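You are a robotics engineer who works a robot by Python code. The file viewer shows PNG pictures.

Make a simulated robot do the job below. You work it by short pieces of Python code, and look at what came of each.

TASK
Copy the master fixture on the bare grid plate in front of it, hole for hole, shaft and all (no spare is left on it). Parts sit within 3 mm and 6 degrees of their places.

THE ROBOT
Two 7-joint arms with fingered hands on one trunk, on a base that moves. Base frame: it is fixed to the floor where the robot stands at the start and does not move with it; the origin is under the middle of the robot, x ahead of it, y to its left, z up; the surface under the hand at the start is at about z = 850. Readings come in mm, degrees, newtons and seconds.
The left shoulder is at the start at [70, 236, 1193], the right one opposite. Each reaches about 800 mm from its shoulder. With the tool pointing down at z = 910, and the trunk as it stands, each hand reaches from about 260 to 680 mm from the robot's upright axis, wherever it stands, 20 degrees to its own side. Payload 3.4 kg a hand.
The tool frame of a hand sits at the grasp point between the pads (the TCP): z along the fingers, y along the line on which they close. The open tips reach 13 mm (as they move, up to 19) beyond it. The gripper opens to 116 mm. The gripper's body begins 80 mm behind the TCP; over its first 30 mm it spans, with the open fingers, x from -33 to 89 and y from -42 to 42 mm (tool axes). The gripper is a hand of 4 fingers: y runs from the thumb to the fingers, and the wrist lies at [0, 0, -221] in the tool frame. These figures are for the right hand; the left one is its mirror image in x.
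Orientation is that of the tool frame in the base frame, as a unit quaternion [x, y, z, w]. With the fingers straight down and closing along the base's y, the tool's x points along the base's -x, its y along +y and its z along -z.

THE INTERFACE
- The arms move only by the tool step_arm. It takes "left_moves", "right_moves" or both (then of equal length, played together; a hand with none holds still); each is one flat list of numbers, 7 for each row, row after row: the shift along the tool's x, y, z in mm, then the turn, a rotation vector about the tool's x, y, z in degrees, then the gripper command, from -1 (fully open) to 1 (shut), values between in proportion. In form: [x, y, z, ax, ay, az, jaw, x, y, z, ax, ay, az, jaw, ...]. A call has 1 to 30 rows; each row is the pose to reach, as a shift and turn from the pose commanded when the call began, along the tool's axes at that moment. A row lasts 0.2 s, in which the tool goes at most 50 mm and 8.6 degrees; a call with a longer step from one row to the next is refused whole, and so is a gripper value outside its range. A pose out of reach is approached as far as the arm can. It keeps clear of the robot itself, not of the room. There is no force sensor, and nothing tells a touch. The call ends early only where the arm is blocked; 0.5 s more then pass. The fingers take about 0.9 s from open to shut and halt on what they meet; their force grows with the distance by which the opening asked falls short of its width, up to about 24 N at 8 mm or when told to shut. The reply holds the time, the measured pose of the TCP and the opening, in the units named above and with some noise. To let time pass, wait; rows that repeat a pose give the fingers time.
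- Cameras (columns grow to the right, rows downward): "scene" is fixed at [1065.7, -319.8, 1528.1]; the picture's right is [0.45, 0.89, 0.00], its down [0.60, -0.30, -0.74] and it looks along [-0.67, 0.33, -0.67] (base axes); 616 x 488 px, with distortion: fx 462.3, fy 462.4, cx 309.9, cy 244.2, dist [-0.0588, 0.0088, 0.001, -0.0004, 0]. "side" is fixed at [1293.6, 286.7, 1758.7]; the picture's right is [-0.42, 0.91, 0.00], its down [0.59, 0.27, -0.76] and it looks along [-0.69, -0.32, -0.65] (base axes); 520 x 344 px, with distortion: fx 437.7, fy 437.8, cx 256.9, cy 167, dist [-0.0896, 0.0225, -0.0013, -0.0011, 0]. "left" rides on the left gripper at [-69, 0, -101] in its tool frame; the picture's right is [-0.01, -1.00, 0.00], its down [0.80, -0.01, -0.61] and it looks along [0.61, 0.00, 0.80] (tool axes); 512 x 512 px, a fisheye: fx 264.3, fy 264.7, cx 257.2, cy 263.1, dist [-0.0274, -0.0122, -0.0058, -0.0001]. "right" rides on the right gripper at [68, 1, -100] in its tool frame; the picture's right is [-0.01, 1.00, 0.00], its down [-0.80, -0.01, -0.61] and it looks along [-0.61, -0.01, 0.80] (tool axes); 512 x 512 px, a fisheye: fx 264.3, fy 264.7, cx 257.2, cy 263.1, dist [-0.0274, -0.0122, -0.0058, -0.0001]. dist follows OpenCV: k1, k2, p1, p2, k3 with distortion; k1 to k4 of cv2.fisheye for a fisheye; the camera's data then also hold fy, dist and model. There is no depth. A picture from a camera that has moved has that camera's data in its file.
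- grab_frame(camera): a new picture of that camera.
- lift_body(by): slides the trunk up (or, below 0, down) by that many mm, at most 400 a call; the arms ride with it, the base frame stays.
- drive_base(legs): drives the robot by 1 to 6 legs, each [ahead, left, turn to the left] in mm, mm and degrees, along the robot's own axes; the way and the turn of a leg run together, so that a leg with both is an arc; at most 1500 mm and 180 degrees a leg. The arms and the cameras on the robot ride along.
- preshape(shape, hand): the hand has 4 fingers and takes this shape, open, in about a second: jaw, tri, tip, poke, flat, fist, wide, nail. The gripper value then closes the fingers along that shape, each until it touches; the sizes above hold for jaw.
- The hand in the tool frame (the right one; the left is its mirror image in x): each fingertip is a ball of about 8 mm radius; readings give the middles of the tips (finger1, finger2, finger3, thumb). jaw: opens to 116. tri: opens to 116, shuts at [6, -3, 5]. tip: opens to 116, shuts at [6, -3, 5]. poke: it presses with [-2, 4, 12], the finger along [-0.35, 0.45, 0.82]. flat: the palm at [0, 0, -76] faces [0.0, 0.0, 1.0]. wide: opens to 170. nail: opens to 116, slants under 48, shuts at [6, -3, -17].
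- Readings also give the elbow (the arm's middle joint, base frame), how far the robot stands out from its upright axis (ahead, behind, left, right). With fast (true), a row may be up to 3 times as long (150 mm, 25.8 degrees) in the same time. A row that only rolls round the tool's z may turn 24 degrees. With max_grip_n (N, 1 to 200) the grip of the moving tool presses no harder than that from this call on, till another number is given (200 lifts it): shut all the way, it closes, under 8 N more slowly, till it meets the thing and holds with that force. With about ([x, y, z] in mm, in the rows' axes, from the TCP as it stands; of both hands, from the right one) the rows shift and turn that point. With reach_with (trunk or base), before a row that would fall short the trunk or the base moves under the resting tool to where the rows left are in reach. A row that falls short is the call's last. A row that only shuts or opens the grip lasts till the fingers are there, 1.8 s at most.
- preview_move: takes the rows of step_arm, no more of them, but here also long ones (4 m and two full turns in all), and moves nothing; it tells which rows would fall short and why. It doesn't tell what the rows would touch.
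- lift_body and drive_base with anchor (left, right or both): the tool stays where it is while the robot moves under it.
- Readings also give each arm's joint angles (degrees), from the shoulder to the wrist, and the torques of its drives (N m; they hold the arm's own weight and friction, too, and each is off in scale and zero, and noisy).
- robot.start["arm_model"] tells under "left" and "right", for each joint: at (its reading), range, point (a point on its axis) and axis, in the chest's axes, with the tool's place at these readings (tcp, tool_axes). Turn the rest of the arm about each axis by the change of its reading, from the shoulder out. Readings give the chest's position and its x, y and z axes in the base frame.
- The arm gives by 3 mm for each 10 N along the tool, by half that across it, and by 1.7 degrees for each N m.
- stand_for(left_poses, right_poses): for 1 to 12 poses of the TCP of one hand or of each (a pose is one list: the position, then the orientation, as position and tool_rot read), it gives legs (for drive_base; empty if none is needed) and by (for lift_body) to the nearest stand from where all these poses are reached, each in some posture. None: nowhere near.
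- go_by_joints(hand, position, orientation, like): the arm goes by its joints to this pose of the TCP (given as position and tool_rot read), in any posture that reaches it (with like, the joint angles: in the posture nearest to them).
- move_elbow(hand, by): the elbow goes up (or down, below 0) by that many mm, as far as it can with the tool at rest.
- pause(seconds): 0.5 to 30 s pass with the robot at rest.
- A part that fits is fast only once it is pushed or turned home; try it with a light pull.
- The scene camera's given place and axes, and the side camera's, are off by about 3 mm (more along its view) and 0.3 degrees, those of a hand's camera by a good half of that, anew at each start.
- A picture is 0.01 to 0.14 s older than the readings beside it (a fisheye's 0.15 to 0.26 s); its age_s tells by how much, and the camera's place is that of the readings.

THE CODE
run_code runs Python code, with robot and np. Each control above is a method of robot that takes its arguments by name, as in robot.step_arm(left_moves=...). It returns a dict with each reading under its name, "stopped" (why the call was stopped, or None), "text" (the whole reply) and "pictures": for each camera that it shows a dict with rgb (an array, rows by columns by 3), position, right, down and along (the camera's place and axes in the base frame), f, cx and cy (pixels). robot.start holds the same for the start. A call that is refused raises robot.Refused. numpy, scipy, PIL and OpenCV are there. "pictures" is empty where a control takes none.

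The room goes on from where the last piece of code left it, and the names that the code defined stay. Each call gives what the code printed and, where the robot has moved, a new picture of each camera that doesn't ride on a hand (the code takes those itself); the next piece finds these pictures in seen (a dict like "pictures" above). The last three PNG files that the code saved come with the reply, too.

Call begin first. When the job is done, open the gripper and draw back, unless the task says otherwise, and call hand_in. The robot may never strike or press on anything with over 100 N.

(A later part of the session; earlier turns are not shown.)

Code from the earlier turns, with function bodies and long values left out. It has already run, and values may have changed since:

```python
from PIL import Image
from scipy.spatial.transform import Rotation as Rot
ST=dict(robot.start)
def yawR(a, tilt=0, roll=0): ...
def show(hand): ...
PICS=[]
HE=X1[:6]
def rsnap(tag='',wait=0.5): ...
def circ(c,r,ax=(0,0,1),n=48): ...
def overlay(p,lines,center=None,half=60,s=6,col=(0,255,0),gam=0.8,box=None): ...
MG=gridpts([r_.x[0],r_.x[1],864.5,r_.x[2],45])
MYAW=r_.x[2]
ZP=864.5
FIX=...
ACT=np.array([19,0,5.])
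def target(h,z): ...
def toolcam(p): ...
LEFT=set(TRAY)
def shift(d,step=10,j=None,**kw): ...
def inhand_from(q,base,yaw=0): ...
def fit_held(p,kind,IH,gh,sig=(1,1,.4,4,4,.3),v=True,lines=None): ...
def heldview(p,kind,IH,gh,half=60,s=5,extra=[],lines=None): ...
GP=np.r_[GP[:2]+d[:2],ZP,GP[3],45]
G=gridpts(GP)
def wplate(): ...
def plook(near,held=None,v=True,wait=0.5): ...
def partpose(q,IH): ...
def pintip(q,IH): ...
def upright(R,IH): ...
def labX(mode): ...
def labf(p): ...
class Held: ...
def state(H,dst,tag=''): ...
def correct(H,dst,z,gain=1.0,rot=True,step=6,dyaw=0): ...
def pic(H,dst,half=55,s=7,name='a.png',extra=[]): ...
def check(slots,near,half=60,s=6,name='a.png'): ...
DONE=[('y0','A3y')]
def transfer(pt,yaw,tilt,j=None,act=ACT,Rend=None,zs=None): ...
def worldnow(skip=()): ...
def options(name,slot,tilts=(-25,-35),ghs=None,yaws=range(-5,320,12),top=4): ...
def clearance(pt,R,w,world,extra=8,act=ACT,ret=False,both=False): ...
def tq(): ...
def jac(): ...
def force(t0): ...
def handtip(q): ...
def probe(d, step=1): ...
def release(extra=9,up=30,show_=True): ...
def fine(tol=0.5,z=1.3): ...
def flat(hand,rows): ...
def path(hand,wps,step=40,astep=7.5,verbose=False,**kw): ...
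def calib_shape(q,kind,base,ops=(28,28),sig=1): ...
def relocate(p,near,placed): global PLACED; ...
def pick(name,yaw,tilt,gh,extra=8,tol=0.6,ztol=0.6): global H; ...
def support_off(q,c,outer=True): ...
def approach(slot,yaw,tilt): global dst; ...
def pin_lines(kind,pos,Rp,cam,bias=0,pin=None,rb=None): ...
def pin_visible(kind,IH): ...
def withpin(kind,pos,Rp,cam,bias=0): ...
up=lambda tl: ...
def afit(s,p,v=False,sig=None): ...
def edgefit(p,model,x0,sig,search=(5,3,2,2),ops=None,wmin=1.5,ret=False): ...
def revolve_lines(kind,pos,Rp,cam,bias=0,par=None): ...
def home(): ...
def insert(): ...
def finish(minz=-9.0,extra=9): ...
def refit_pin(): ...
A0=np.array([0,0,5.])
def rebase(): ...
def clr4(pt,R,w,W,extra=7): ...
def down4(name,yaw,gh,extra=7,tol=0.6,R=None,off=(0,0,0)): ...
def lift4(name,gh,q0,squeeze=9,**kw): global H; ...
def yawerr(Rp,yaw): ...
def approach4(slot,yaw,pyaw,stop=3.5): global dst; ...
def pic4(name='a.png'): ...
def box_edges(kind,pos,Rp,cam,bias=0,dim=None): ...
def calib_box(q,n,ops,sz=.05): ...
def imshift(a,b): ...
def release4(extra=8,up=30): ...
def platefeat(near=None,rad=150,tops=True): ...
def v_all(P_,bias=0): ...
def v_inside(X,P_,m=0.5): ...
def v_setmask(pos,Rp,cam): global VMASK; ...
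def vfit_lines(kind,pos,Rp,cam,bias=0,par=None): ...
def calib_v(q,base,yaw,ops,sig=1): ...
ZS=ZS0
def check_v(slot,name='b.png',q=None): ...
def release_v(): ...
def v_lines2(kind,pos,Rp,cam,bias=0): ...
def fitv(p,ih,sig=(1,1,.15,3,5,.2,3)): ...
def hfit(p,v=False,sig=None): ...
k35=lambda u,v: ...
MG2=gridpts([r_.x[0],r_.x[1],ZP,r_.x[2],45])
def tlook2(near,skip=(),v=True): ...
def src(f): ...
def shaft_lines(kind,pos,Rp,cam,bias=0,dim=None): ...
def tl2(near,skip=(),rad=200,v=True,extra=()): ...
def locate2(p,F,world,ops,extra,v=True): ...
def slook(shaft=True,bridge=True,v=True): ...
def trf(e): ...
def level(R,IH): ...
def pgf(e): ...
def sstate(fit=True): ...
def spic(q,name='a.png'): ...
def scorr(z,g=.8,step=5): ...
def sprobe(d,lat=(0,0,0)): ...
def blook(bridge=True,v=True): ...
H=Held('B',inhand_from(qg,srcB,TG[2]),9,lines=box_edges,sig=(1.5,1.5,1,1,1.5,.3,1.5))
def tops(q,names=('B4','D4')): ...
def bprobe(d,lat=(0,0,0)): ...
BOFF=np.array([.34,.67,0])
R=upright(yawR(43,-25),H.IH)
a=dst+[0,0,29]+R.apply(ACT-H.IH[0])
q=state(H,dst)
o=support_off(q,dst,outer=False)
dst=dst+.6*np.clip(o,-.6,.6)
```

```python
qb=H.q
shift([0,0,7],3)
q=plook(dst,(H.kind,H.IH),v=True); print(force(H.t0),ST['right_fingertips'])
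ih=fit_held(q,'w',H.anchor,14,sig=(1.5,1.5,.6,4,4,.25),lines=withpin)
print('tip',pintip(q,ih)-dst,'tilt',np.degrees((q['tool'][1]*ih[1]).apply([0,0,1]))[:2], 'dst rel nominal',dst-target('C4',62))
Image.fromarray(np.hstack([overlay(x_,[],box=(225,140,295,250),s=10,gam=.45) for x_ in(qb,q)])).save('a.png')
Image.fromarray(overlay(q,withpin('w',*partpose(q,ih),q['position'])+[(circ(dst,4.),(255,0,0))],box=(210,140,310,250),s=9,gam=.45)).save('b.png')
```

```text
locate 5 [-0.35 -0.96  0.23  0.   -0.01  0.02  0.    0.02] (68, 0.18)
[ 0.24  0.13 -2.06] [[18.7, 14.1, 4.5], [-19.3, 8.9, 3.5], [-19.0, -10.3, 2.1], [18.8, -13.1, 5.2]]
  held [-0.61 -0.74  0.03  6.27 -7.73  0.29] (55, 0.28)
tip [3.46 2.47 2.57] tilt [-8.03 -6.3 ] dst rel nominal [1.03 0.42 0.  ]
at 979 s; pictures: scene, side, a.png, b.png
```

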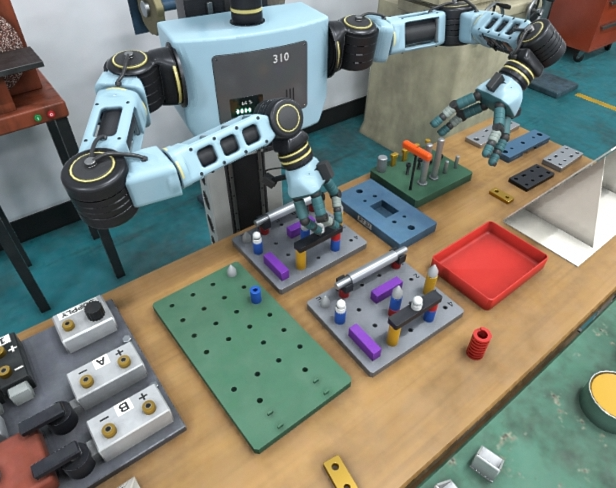

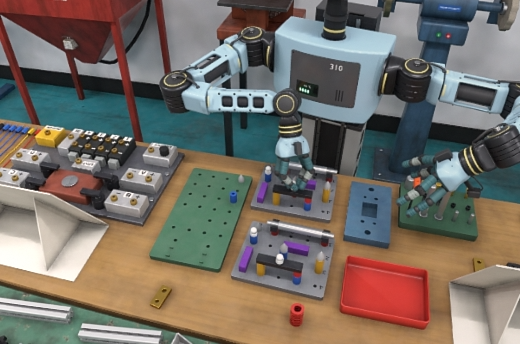

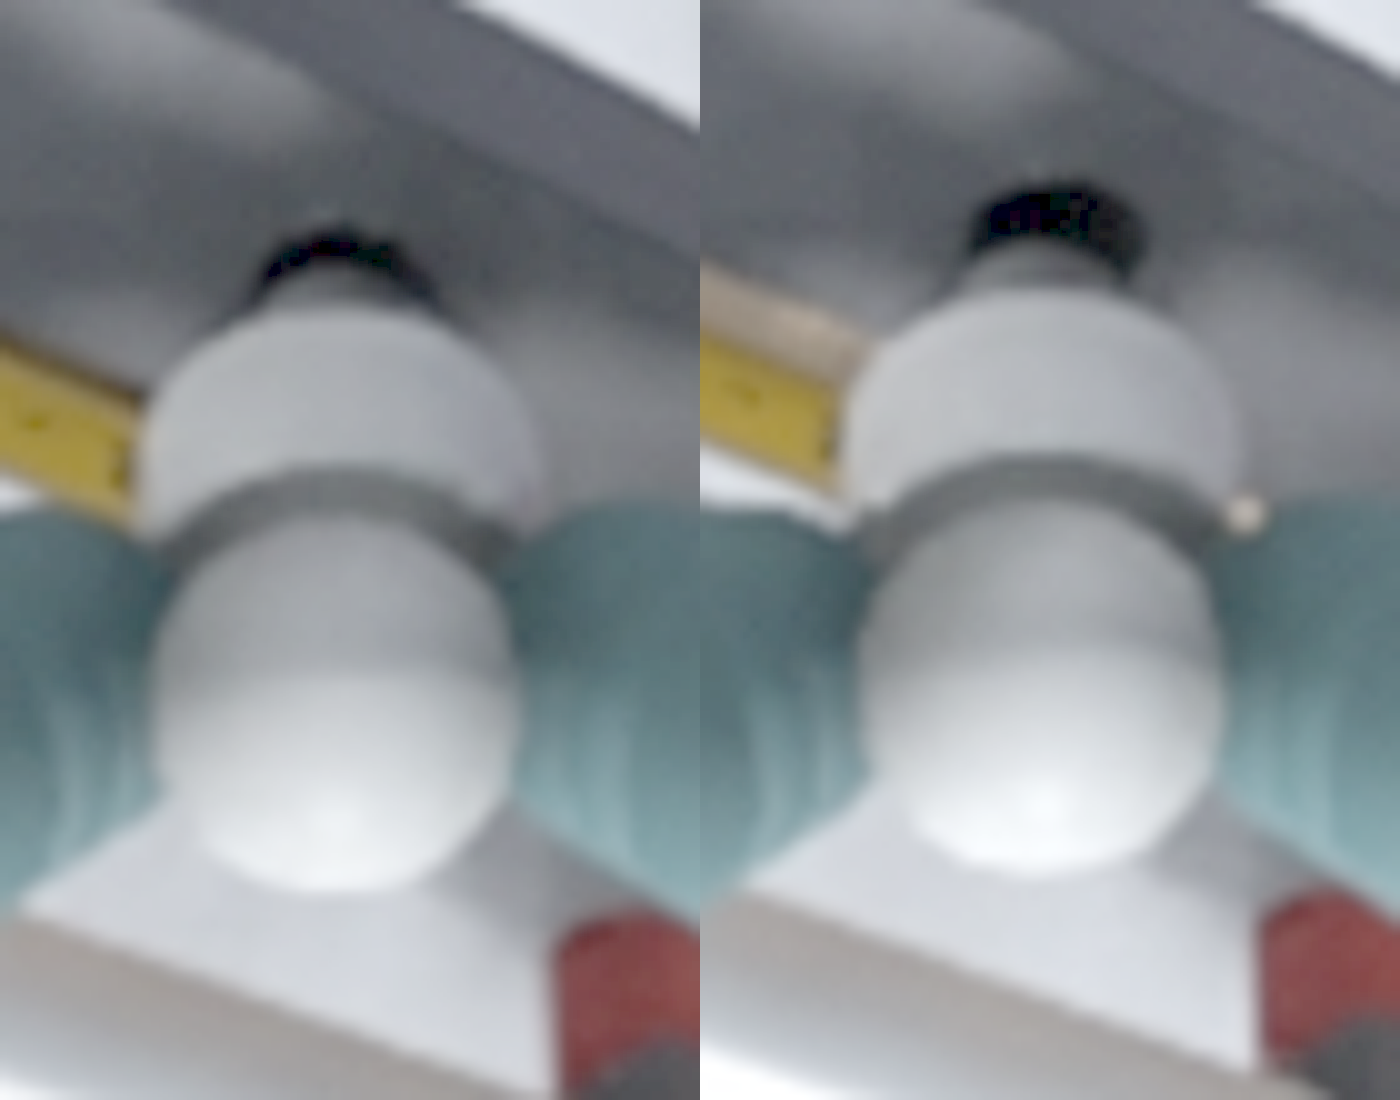

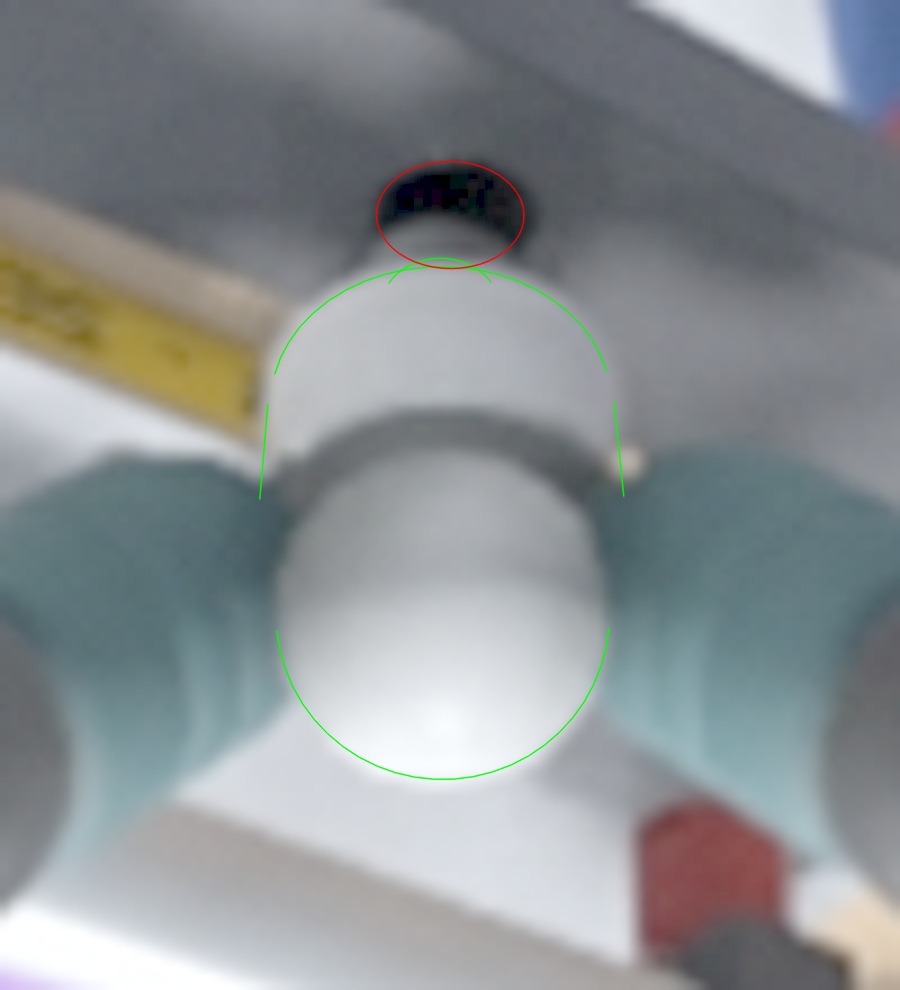

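```python
U=np.array([np.cos(np.radians(43)),np.sin(np.radians(43)),0])
shift([0,0,25],10)
q=plook(dst,(H.kind,H.IH),v=True)
ref=[p for p in PICS if p['tag']=='held'][-1]
ih=fit_held(q,'w',H.anchor,14,sig=(1.,1.,.6,2,2,.25),lines=withpin)
print('tip',pintip(q,ih)-dst,'old model',pintip(q,H.anchor)-dst,'tilt',np.degrees((q['tool'][1]*ih[1]).apply([0,0,1]))[:2])
Image.fromarray(np.hstack([overlay(toolcam(x_),withpin('w',*i_,HE[:3]),box=(225,150,295,240),s=10,gam=.55) for x_,i_ in((ref,H.anchor),(q,ih))])).save('a.png')
ihB=inhand_from(q,target('C4',50),GP[3]); ihB=fit_held(q,'B',ihB,6,sig=(1,1,1.5,.5,.5,.1,.5),lines=box_edges); print(partpose(q,ihB)[0]-target('C4',50))
o=support_off(q,dst,outer=False)
Image.fromarray(overlay(q,box_edges('B',*partpose(q,ihB),q['position'])+[(circ(c,r),(255,255,0)) for c,r in platefeat(dst)],box=(140,40,380,240),s=5,gam=.6)).save('b.png')
```

```text
locate 5 [-0.45 -2.17  0.32 -0.   -0.01  0.01  0.    0.01] (68, 0.15)
  held [ 0.   -0.38 -0.43  0.88 -1.64 -0.12] (54, 0.26)
tip [ 2.03  1.79 27.64] old model [ 1.34  1.81 28.05] tilt [-1.95 -0.97]
  held [ 0.88  0.33 -0.2   0.11  0.2  -0.03  0.05] (127, 0.13)
[ 0.79  0.5  -0.2 ]
  support off [-0.04  0.06  0.2 ] (24, 0.13)
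at 981 s; pictures: scene, side, a.png, b.png
```

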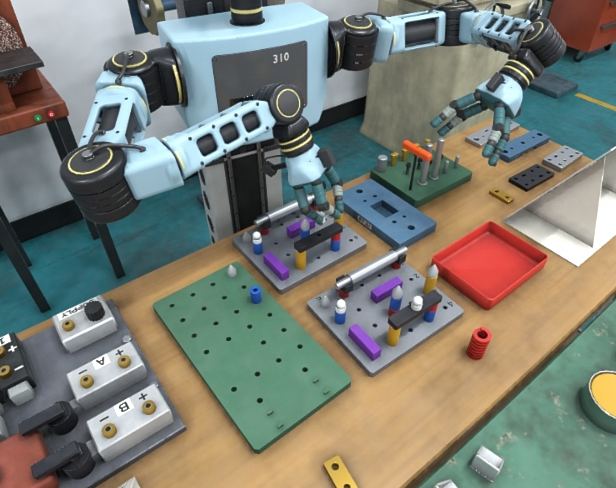

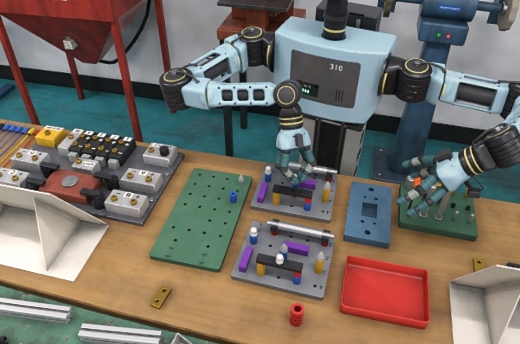

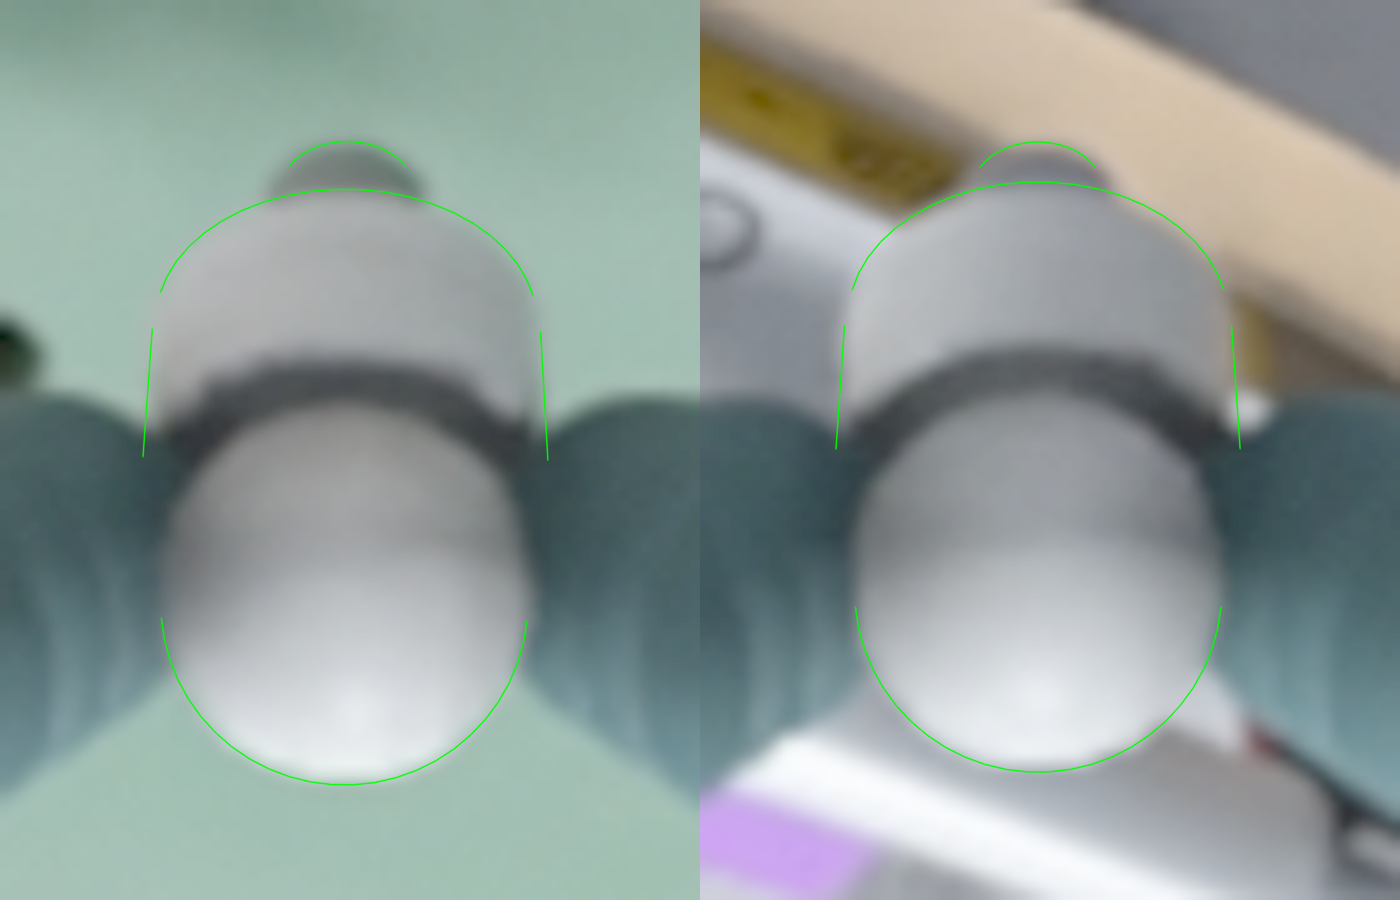

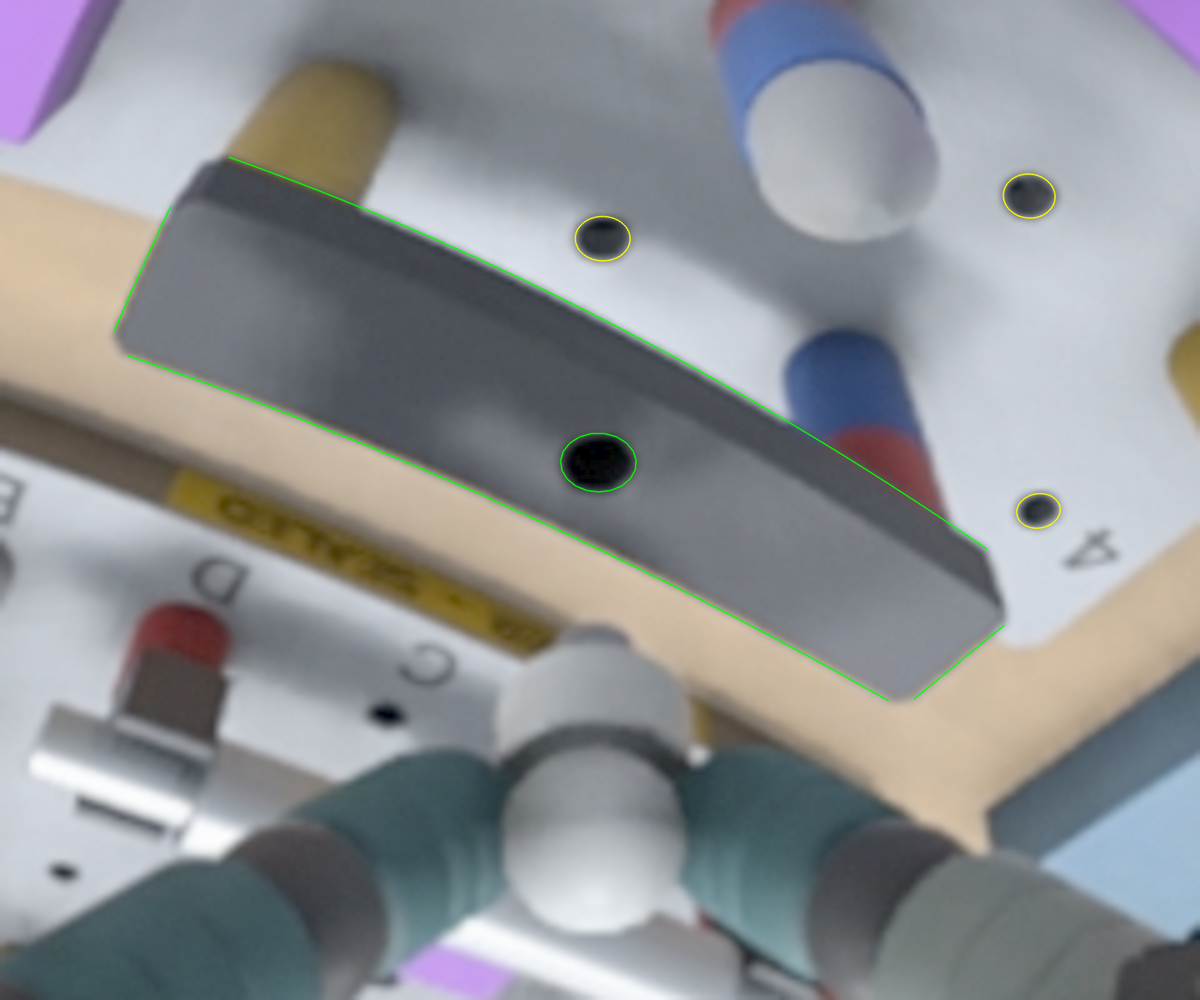

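```python
H.IH=ih; H.anchor=ih; dst0=dst.copy(); dst=dst0-0.9*U+[0,0,0.8]
def fstate(tag=''):
    q=plook(dst,(H.kind,H.IH),v=False); H.q=q; b,Rp=partpose(q,H.IH); H.tip=pintip(q,H.IH)-dst; H.ax=np.degrees(Rp.apply([0,0,1]))[:2]; H.Rp=Rp
    print(tag,'tip',H.tip,'along/across',round(H.tip@U,2),round(H.tip@np.cross([0,0,1],U),2),'tilt',H.ax); return q
fstate(); correct(H,dst,9); fstate(); correct(H,dst,4,gain=.8,rot=False); fstate(); correct(H,dst,2,gain=.7,rot=False); q=fstate()
for i in range(3):
    if np.abs(H.tip[:2]).max()<.4: break
    correct(H,dst,1.8,gain=.6,rot=False); q=fstate()
def wpic(q,name='a.png'):
    Image.fromarray(np.hstack([overlay(q,L,box=(225,140,295,250),s=10,gam=.45) for L in([],withpin('w',*partpose(q,H.IH),q['position'])+[(circ(dst,4.),(255,0,0))])])).save(name)
wpic(q)
```

```text
tip [ 2.71  2.43 26.8 ] along/across 3.64 -0.07 tilt [-1.95 -0.97]
 tip [-0.25 -0.36  9.76] along/across -0.43 -0.09 tilt [-0.23  0.08]
 tip [-0.45 -0.59  3.83] along/across -0.73 -0.13 tilt [-0.1   0.01]
 tip [ 0.32 -0.5   1.22] along/across -0.1 -0.59 tilt [-0.09  0.02]
 tip [ 0.   -0.04  1.97] along/across -0.03 -0.03 tilt [-0.09  0.01]
at 987 s; pictures: scene, side, a.png
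```

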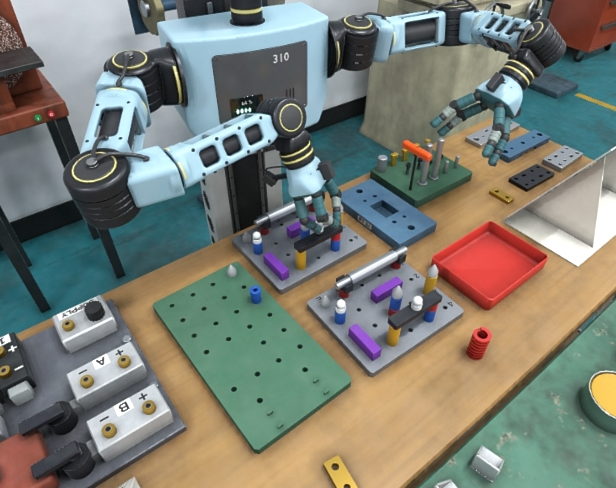

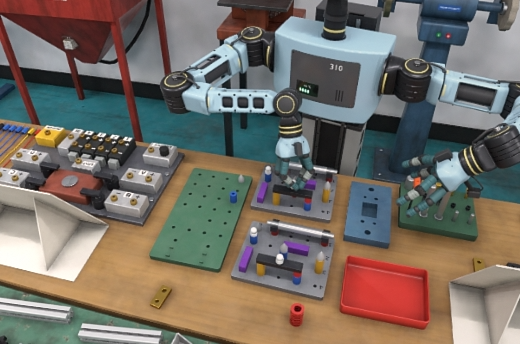

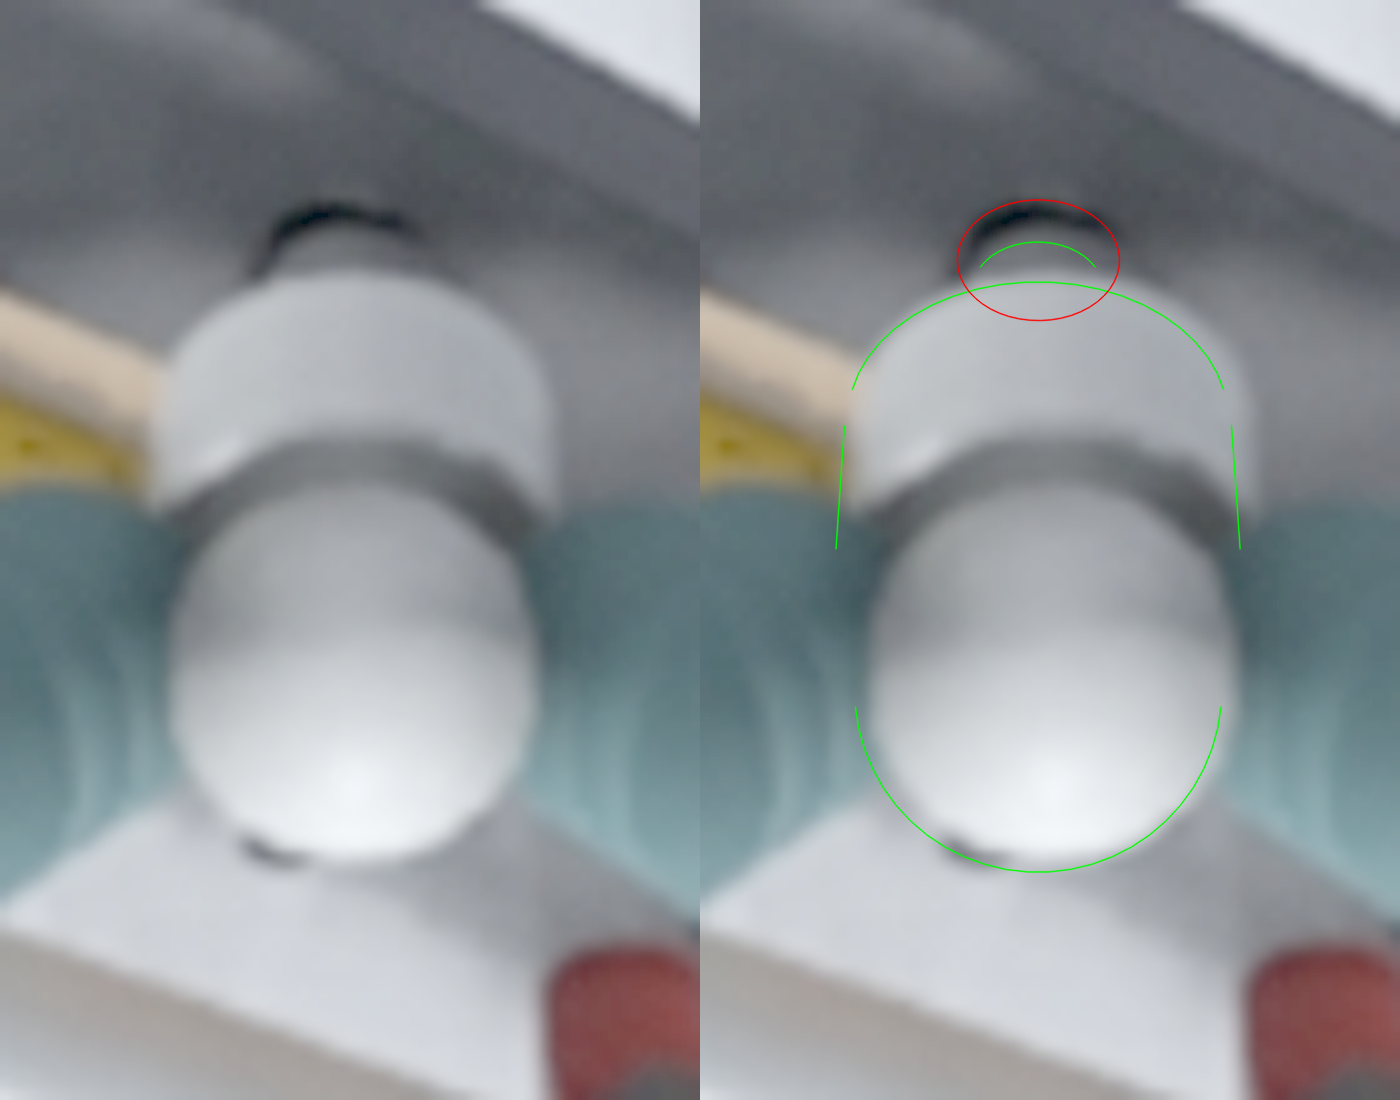

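```python
H.lines=None; H.rs=0.3
V_=np.cross([0,0,1],U)
def wstate():
    q=state(H,dst); print('    along/across',round(H.tip@U,2),round(H.tip@V_,2)); return q
q=wstate()
for i in range(3):
    if np.abs(H.tip[:2]).max()<.4: break
    correct(H,dst,1.8,gain=.6,rot=False); q=wstate()
wpic(q)
H.t0=tq(); H.ref=H.q
for i in range(3):
    t,F,sh=probe(1.2)
    if F[2]>2.5: break
wpic(H.q,'b.png')
```

```text
tip [-0.72 -0.13  1.9 ] tilt [-0.11 -0.03] free dz 0.00 hand z 26.59 cmd [ 0.61  1.07 26.91]
    along/across -0.62 0.4
 tip [-0.13 -0.12  2.49] tilt [-0.15  0.01] free dz 0.00 hand z 27.18 cmd [ 1.05  1.15 26.81]
    along/across -0.18 0.0
  depth [-0.4  -0.51  0.86] force [ 0.18 -0.06 -0.5 ] shift in hand px [-0.25 -0.25]
  depth [ 0.1  -0.31  0.23] force [ 0.11  0.14 -0.51] shift in hand px [-0.75 -0.5 ]
  depth [-0.34  0.2  -1.17] force [0.2  0.03 0.5 ] shift in hand px [-0.25 -0.25]
at 994 s; pictures: scene, side, a.png, b.png
```

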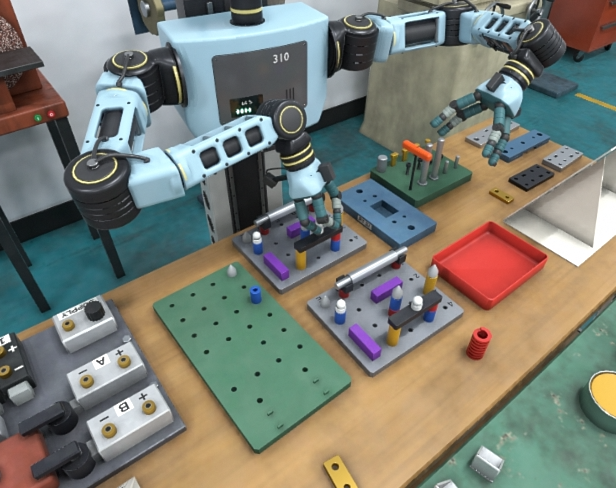

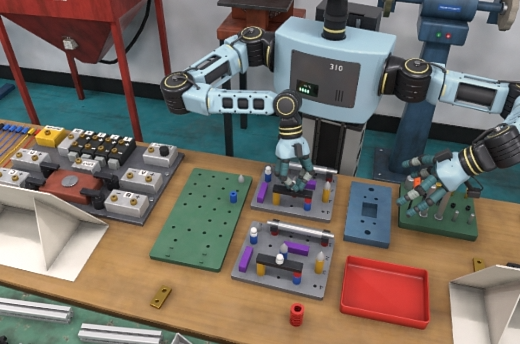

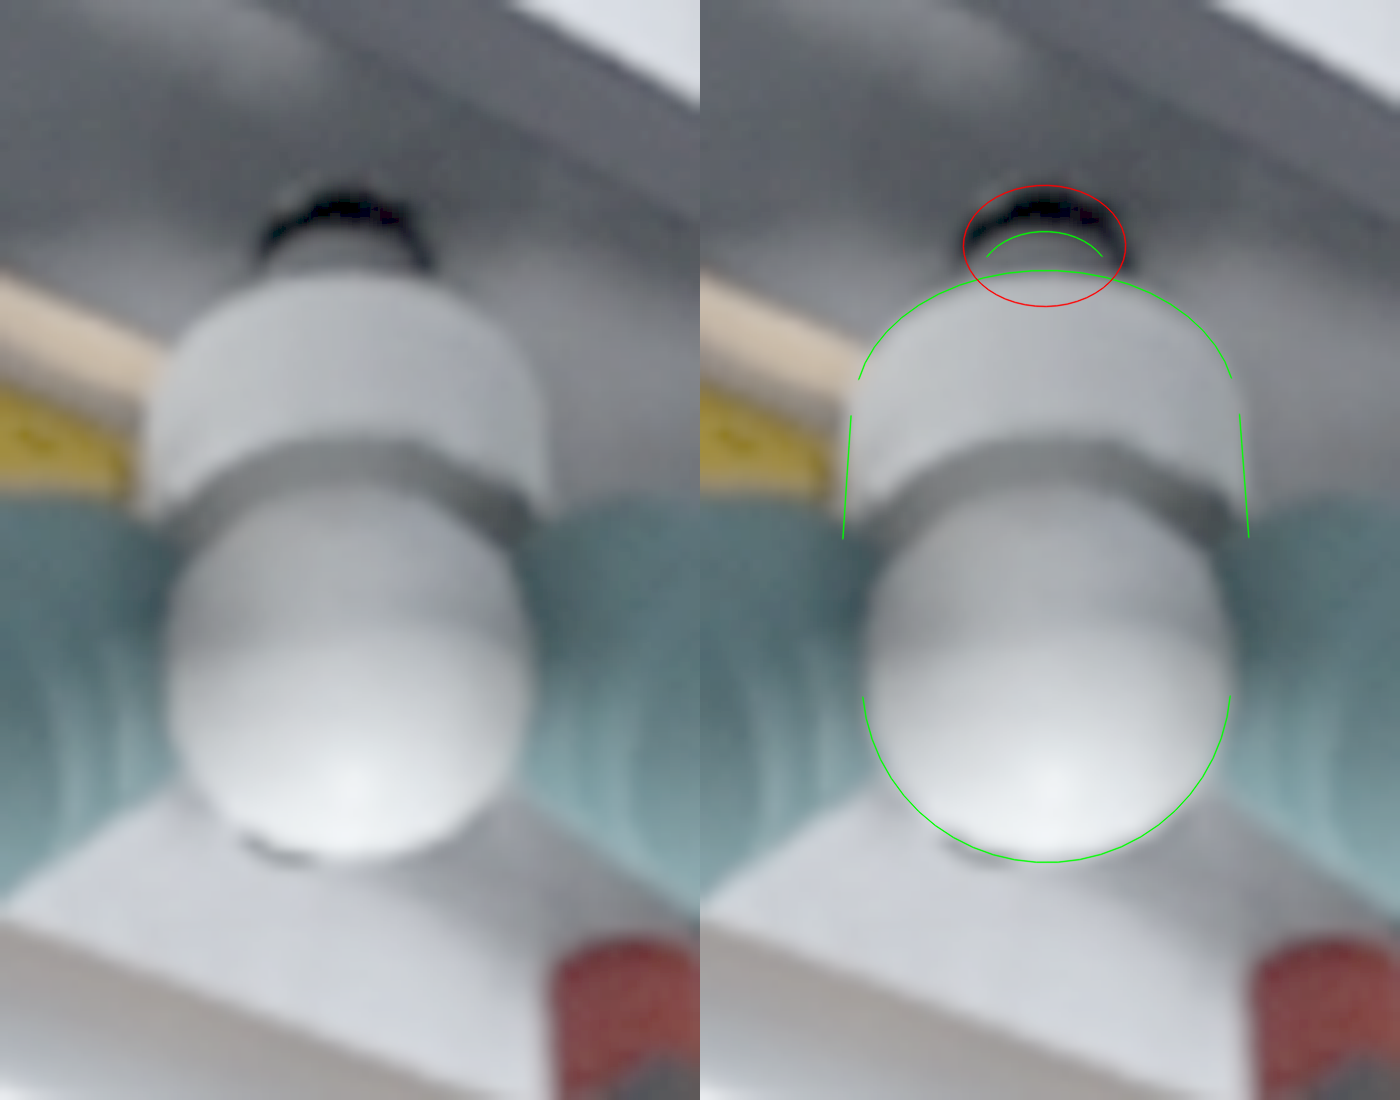

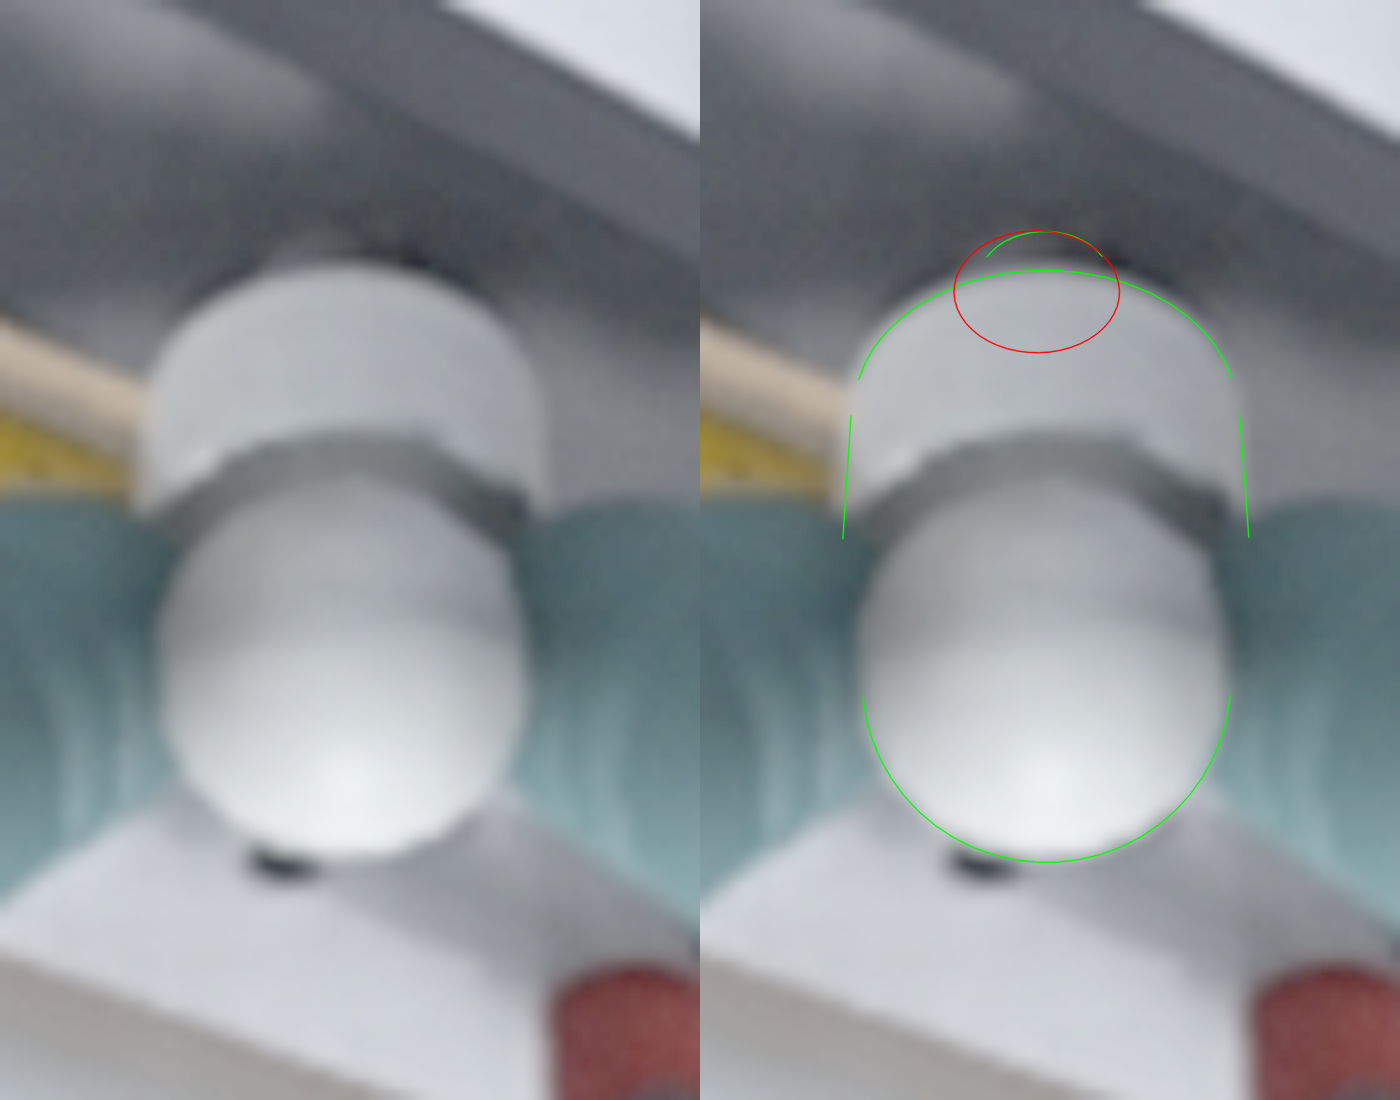

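```python
for d in(1.2,1.5,2,2,1.5,1,1,1):
    t,F,sh=probe(d,1.5)
    if F[2]>3.5 or t[2]<-11.3: break
wpic(H.q,'b.png')
```

```text
depth [-0.32 -0.1  -2.14] force [ 0.15 -0.12 -0.25] shift in hand px [-0.25 -0.25]
  depth [-0.49 -0.42 -4.09] force [ 0.01  0.09 -0.19] shift in hand px [-0.25  0.  ]
  depth [-0.54  0.21 -6.06] force [ 0.32  0.18 -0.7 ] shift in hand px [ 0.  -0.5]
  depth [-0.47 -0.58 -7.87] force [ 0.34  0.25 -0.62] shift in hand px [ 0.  -0.5]
  depth [ 0.02 -0.29 -9.16] force [-0.01  0.26 -0.35] shift in hand px [ 0.25 -0.75]
  depth [ -0.17  -0.33 -10.  ] force [0.42 0.21 3.84] shift in hand px [0. 0.]
at 1002 s; pictures: scene, side, b.png
```

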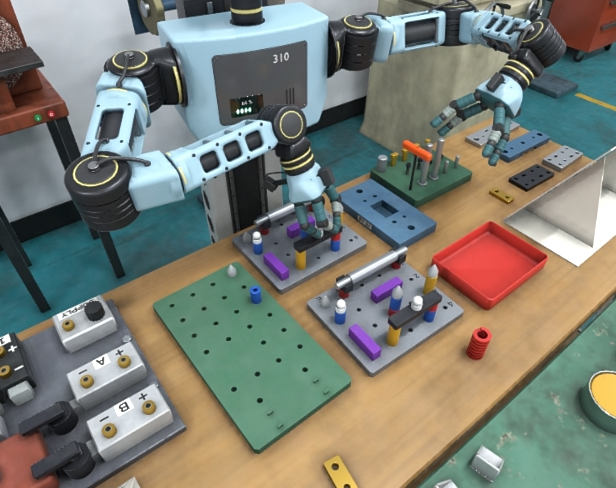

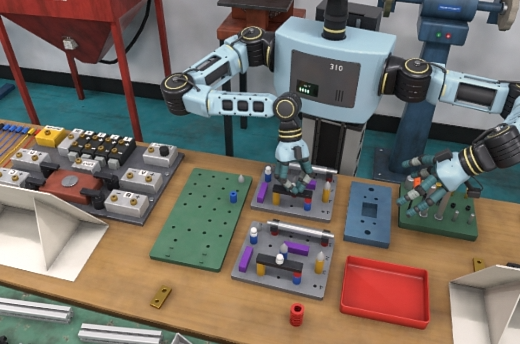

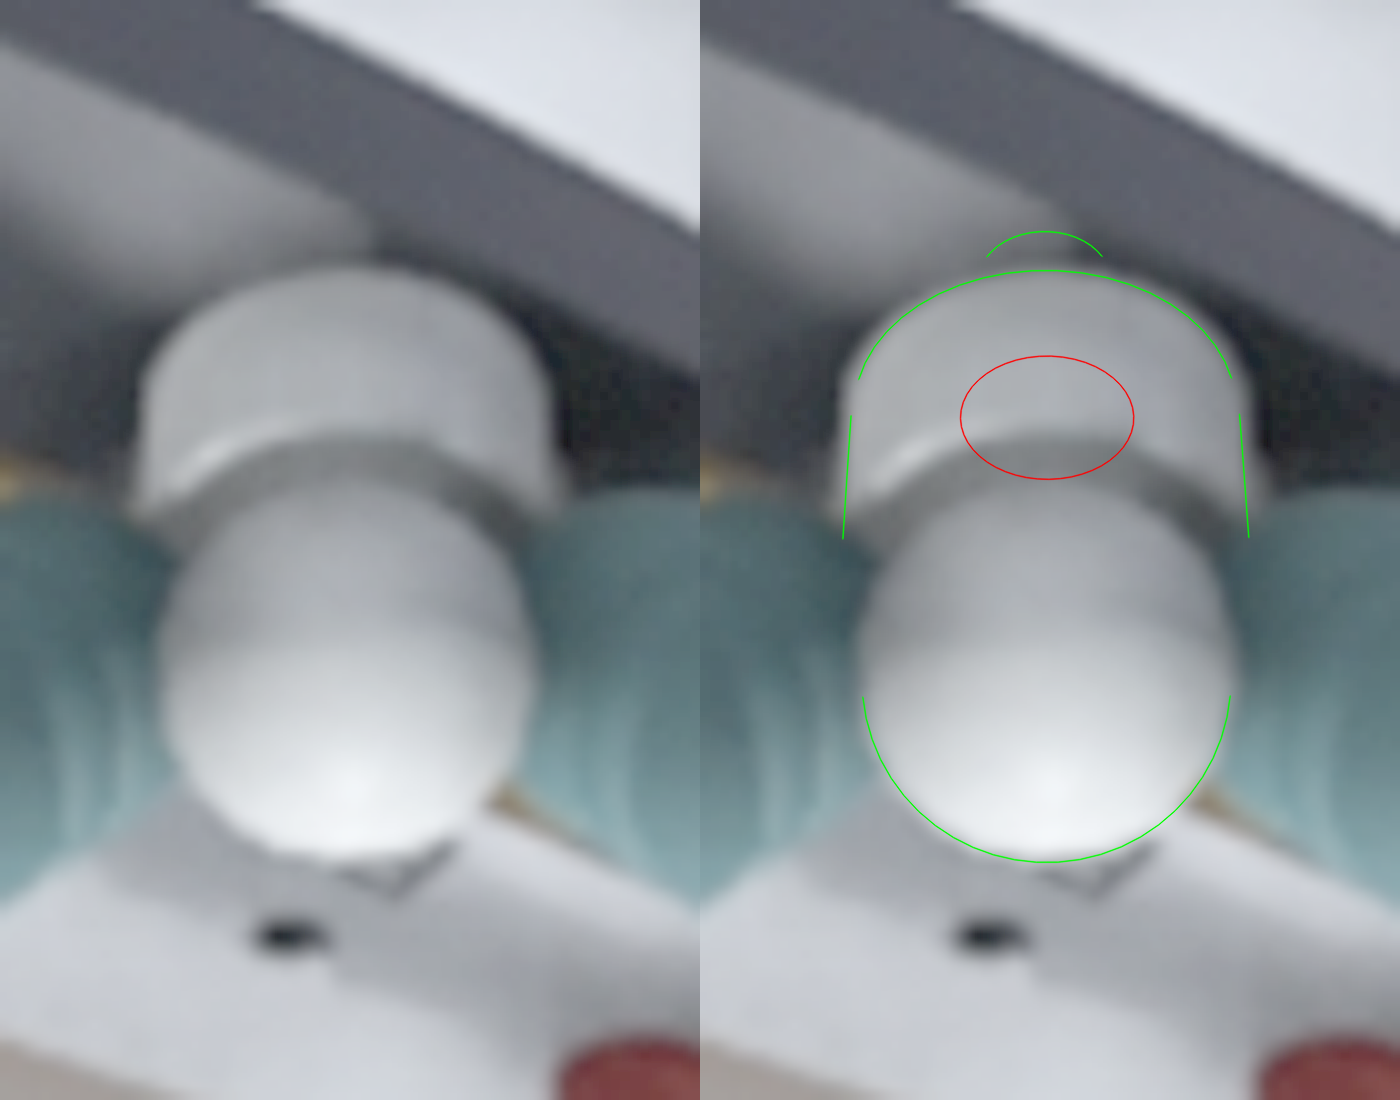

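```python
release(extra=9,up=35)
print(len(DONE),DONE,LEFT)
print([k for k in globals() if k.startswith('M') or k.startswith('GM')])
```

```text
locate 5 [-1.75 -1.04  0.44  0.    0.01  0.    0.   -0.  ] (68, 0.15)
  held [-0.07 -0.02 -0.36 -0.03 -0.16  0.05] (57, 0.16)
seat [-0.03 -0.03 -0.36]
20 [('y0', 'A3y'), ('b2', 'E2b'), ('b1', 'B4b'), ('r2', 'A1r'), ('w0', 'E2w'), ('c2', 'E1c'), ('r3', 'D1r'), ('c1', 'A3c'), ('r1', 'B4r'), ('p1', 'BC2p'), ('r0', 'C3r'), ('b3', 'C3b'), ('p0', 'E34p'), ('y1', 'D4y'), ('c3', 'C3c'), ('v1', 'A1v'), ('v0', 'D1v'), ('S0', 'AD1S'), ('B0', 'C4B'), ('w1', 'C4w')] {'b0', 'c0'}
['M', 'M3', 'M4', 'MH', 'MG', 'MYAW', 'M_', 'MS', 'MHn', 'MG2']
at 1006 s; pictures: scene, side, b.png
```

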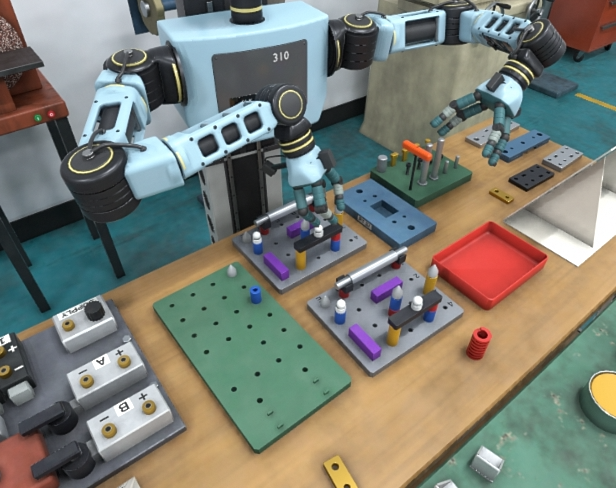

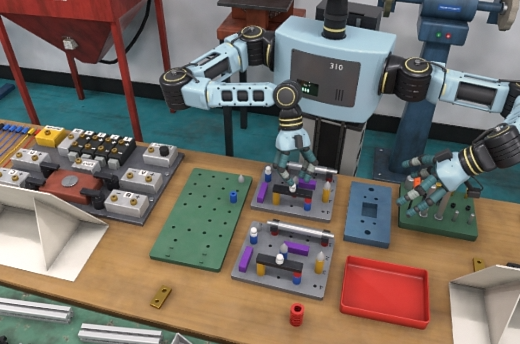

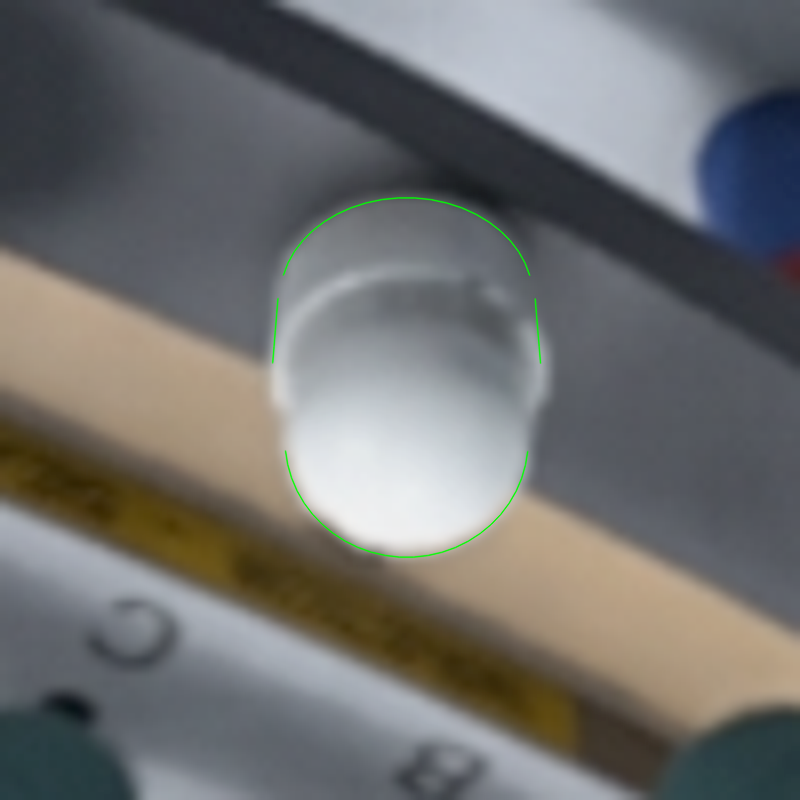

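```python
print(MG2 if not isinstance(MG2,dict) else {k:MG2[k] for k in('A1','E1','A4','E4')}); print(MYAW); print(MG if not isinstance(MG,dict) else {k:MG[k] for k in list(MG)[:4]}); print(GP); print(FIX.keys())
print(robot.start['arm_model']['right'])
```

```text
{'A1': array([549.17, 141.21, 864.5 ]), 'E1': array([575.77, -36.82, 864.5 ]), 'A4': array([682.69, 161.15, 864.5 ]), 'E4': array([709.28, -16.87, 864.5 ])}
8.444121455062456
{'A1': array([542.55, 139.66, 864.5 ]), 'A2': array([587.06, 146.27, 864.5 ]), 'A3': array([631.57, 152.87, 864.5 ]), 'A4': array([676.08, 159.48, 864.5 ])}
[305.85  75.47 864.5   10.49  45.  ]
dict_keys(['mA1', 'mD1', 'mS', 'mE1', 'mE2', 'mA3', 'mC3', 'mB', 'mW', 'mp', 'elec', 'blue'])
{'at': [-20.19, 125.28, 37.8, 130.15, 123.45, -78.46, -35.6], 'range': [[-66.0, 170.0], [-23.0, 147.0], [-147.0, 147.0], [2.0, 144.0], [-164.0, 164.0], [-115.0, 115.0], [-172.0, 172.0]], 'point': [[67.1, -168.4, 0.4], [67.1, -235.3, 0.4], [83.3, -302.2, 45.0], [147.4, -448.3, 154.7], [224.1, -382.2, 151.0], [341.9, -217.8, 110.1], [342.1, -217.8, 55.1]], 'axis': [[0.0, -1.0, 0.0007], [-0.9394, 0.0002, 0.3429], [0.198, -0.816, 0.5431], [-0.3546, 0.4569, 0.8158], [0.5708, 0.7968, -0.1981], [0.8134, -0.5817, 0.0036], [0.0041, -0.0005, -1.0]], 'slides': [False, False, False, False, False, False, False], 'tcp': [342.8, -217.9, -111.3], 'tool_axes': [[-1.0, -0.0004, -0.0041], [-0.0004, 1.0, -0.0005], [0.0041, -0.0005, -1.0]]}
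at 1006 s; pictures: none, as the robot has not moved
```

```python
shift([0,0,50],20)
cC=(G['A1']+G['E4'])/2; cM=(MG2['A1']+MG2['E4'])/2; yM=np.degrees(np.arctan2(*(MG2['A4']-MG2['A1'])[1::-1])); print(cC,cM,yM)
def view(c,py,rel,tilt,back,h):
    yaw=py+rel; R=yawR(yaw,tilt); d=np.array([np.cos(np.radians(yaw)),np.sin(np.radians(yaw)),0]); cam=c-back*d+[0,0,h]
    tcp=cam-R.apply(HE[:3]); a=tcp+R.apply(A0); print('A0',a-[0,0,ZP])
    transfer(a,yaw,tilt,-1,act=A0,zs=max(a[2]+12,ZS+5)); return rsnap('final')
V1=[view(cC,GP[3],90,-15,165,225),view(cM,yM,90,-15,165,225)]
Image.fromarray(np.hstack([overlay(x_,[],box=(110,70,410,340),s=2.6) for x_ in V1])).save('a.png'); show('right')
```

```text
[388.61  -0.73 864.5 ] [629.23  62.17 864.5 ] 8.495858005464946
A0 [401.86 -72.46 142.54]
A0 [639.97  -9.97 142.54]
right pos [ 638.6  -11.4 1011.8] err [-1.56 -0.15 -0.07] rot err [-0.03  0.22 -0.21] open 114.8 q [84.3, 18.7, -74.5, 75.1, -88.6, 90.7, 47.7]
at 1013 s; pictures: scene, side, a.png
```

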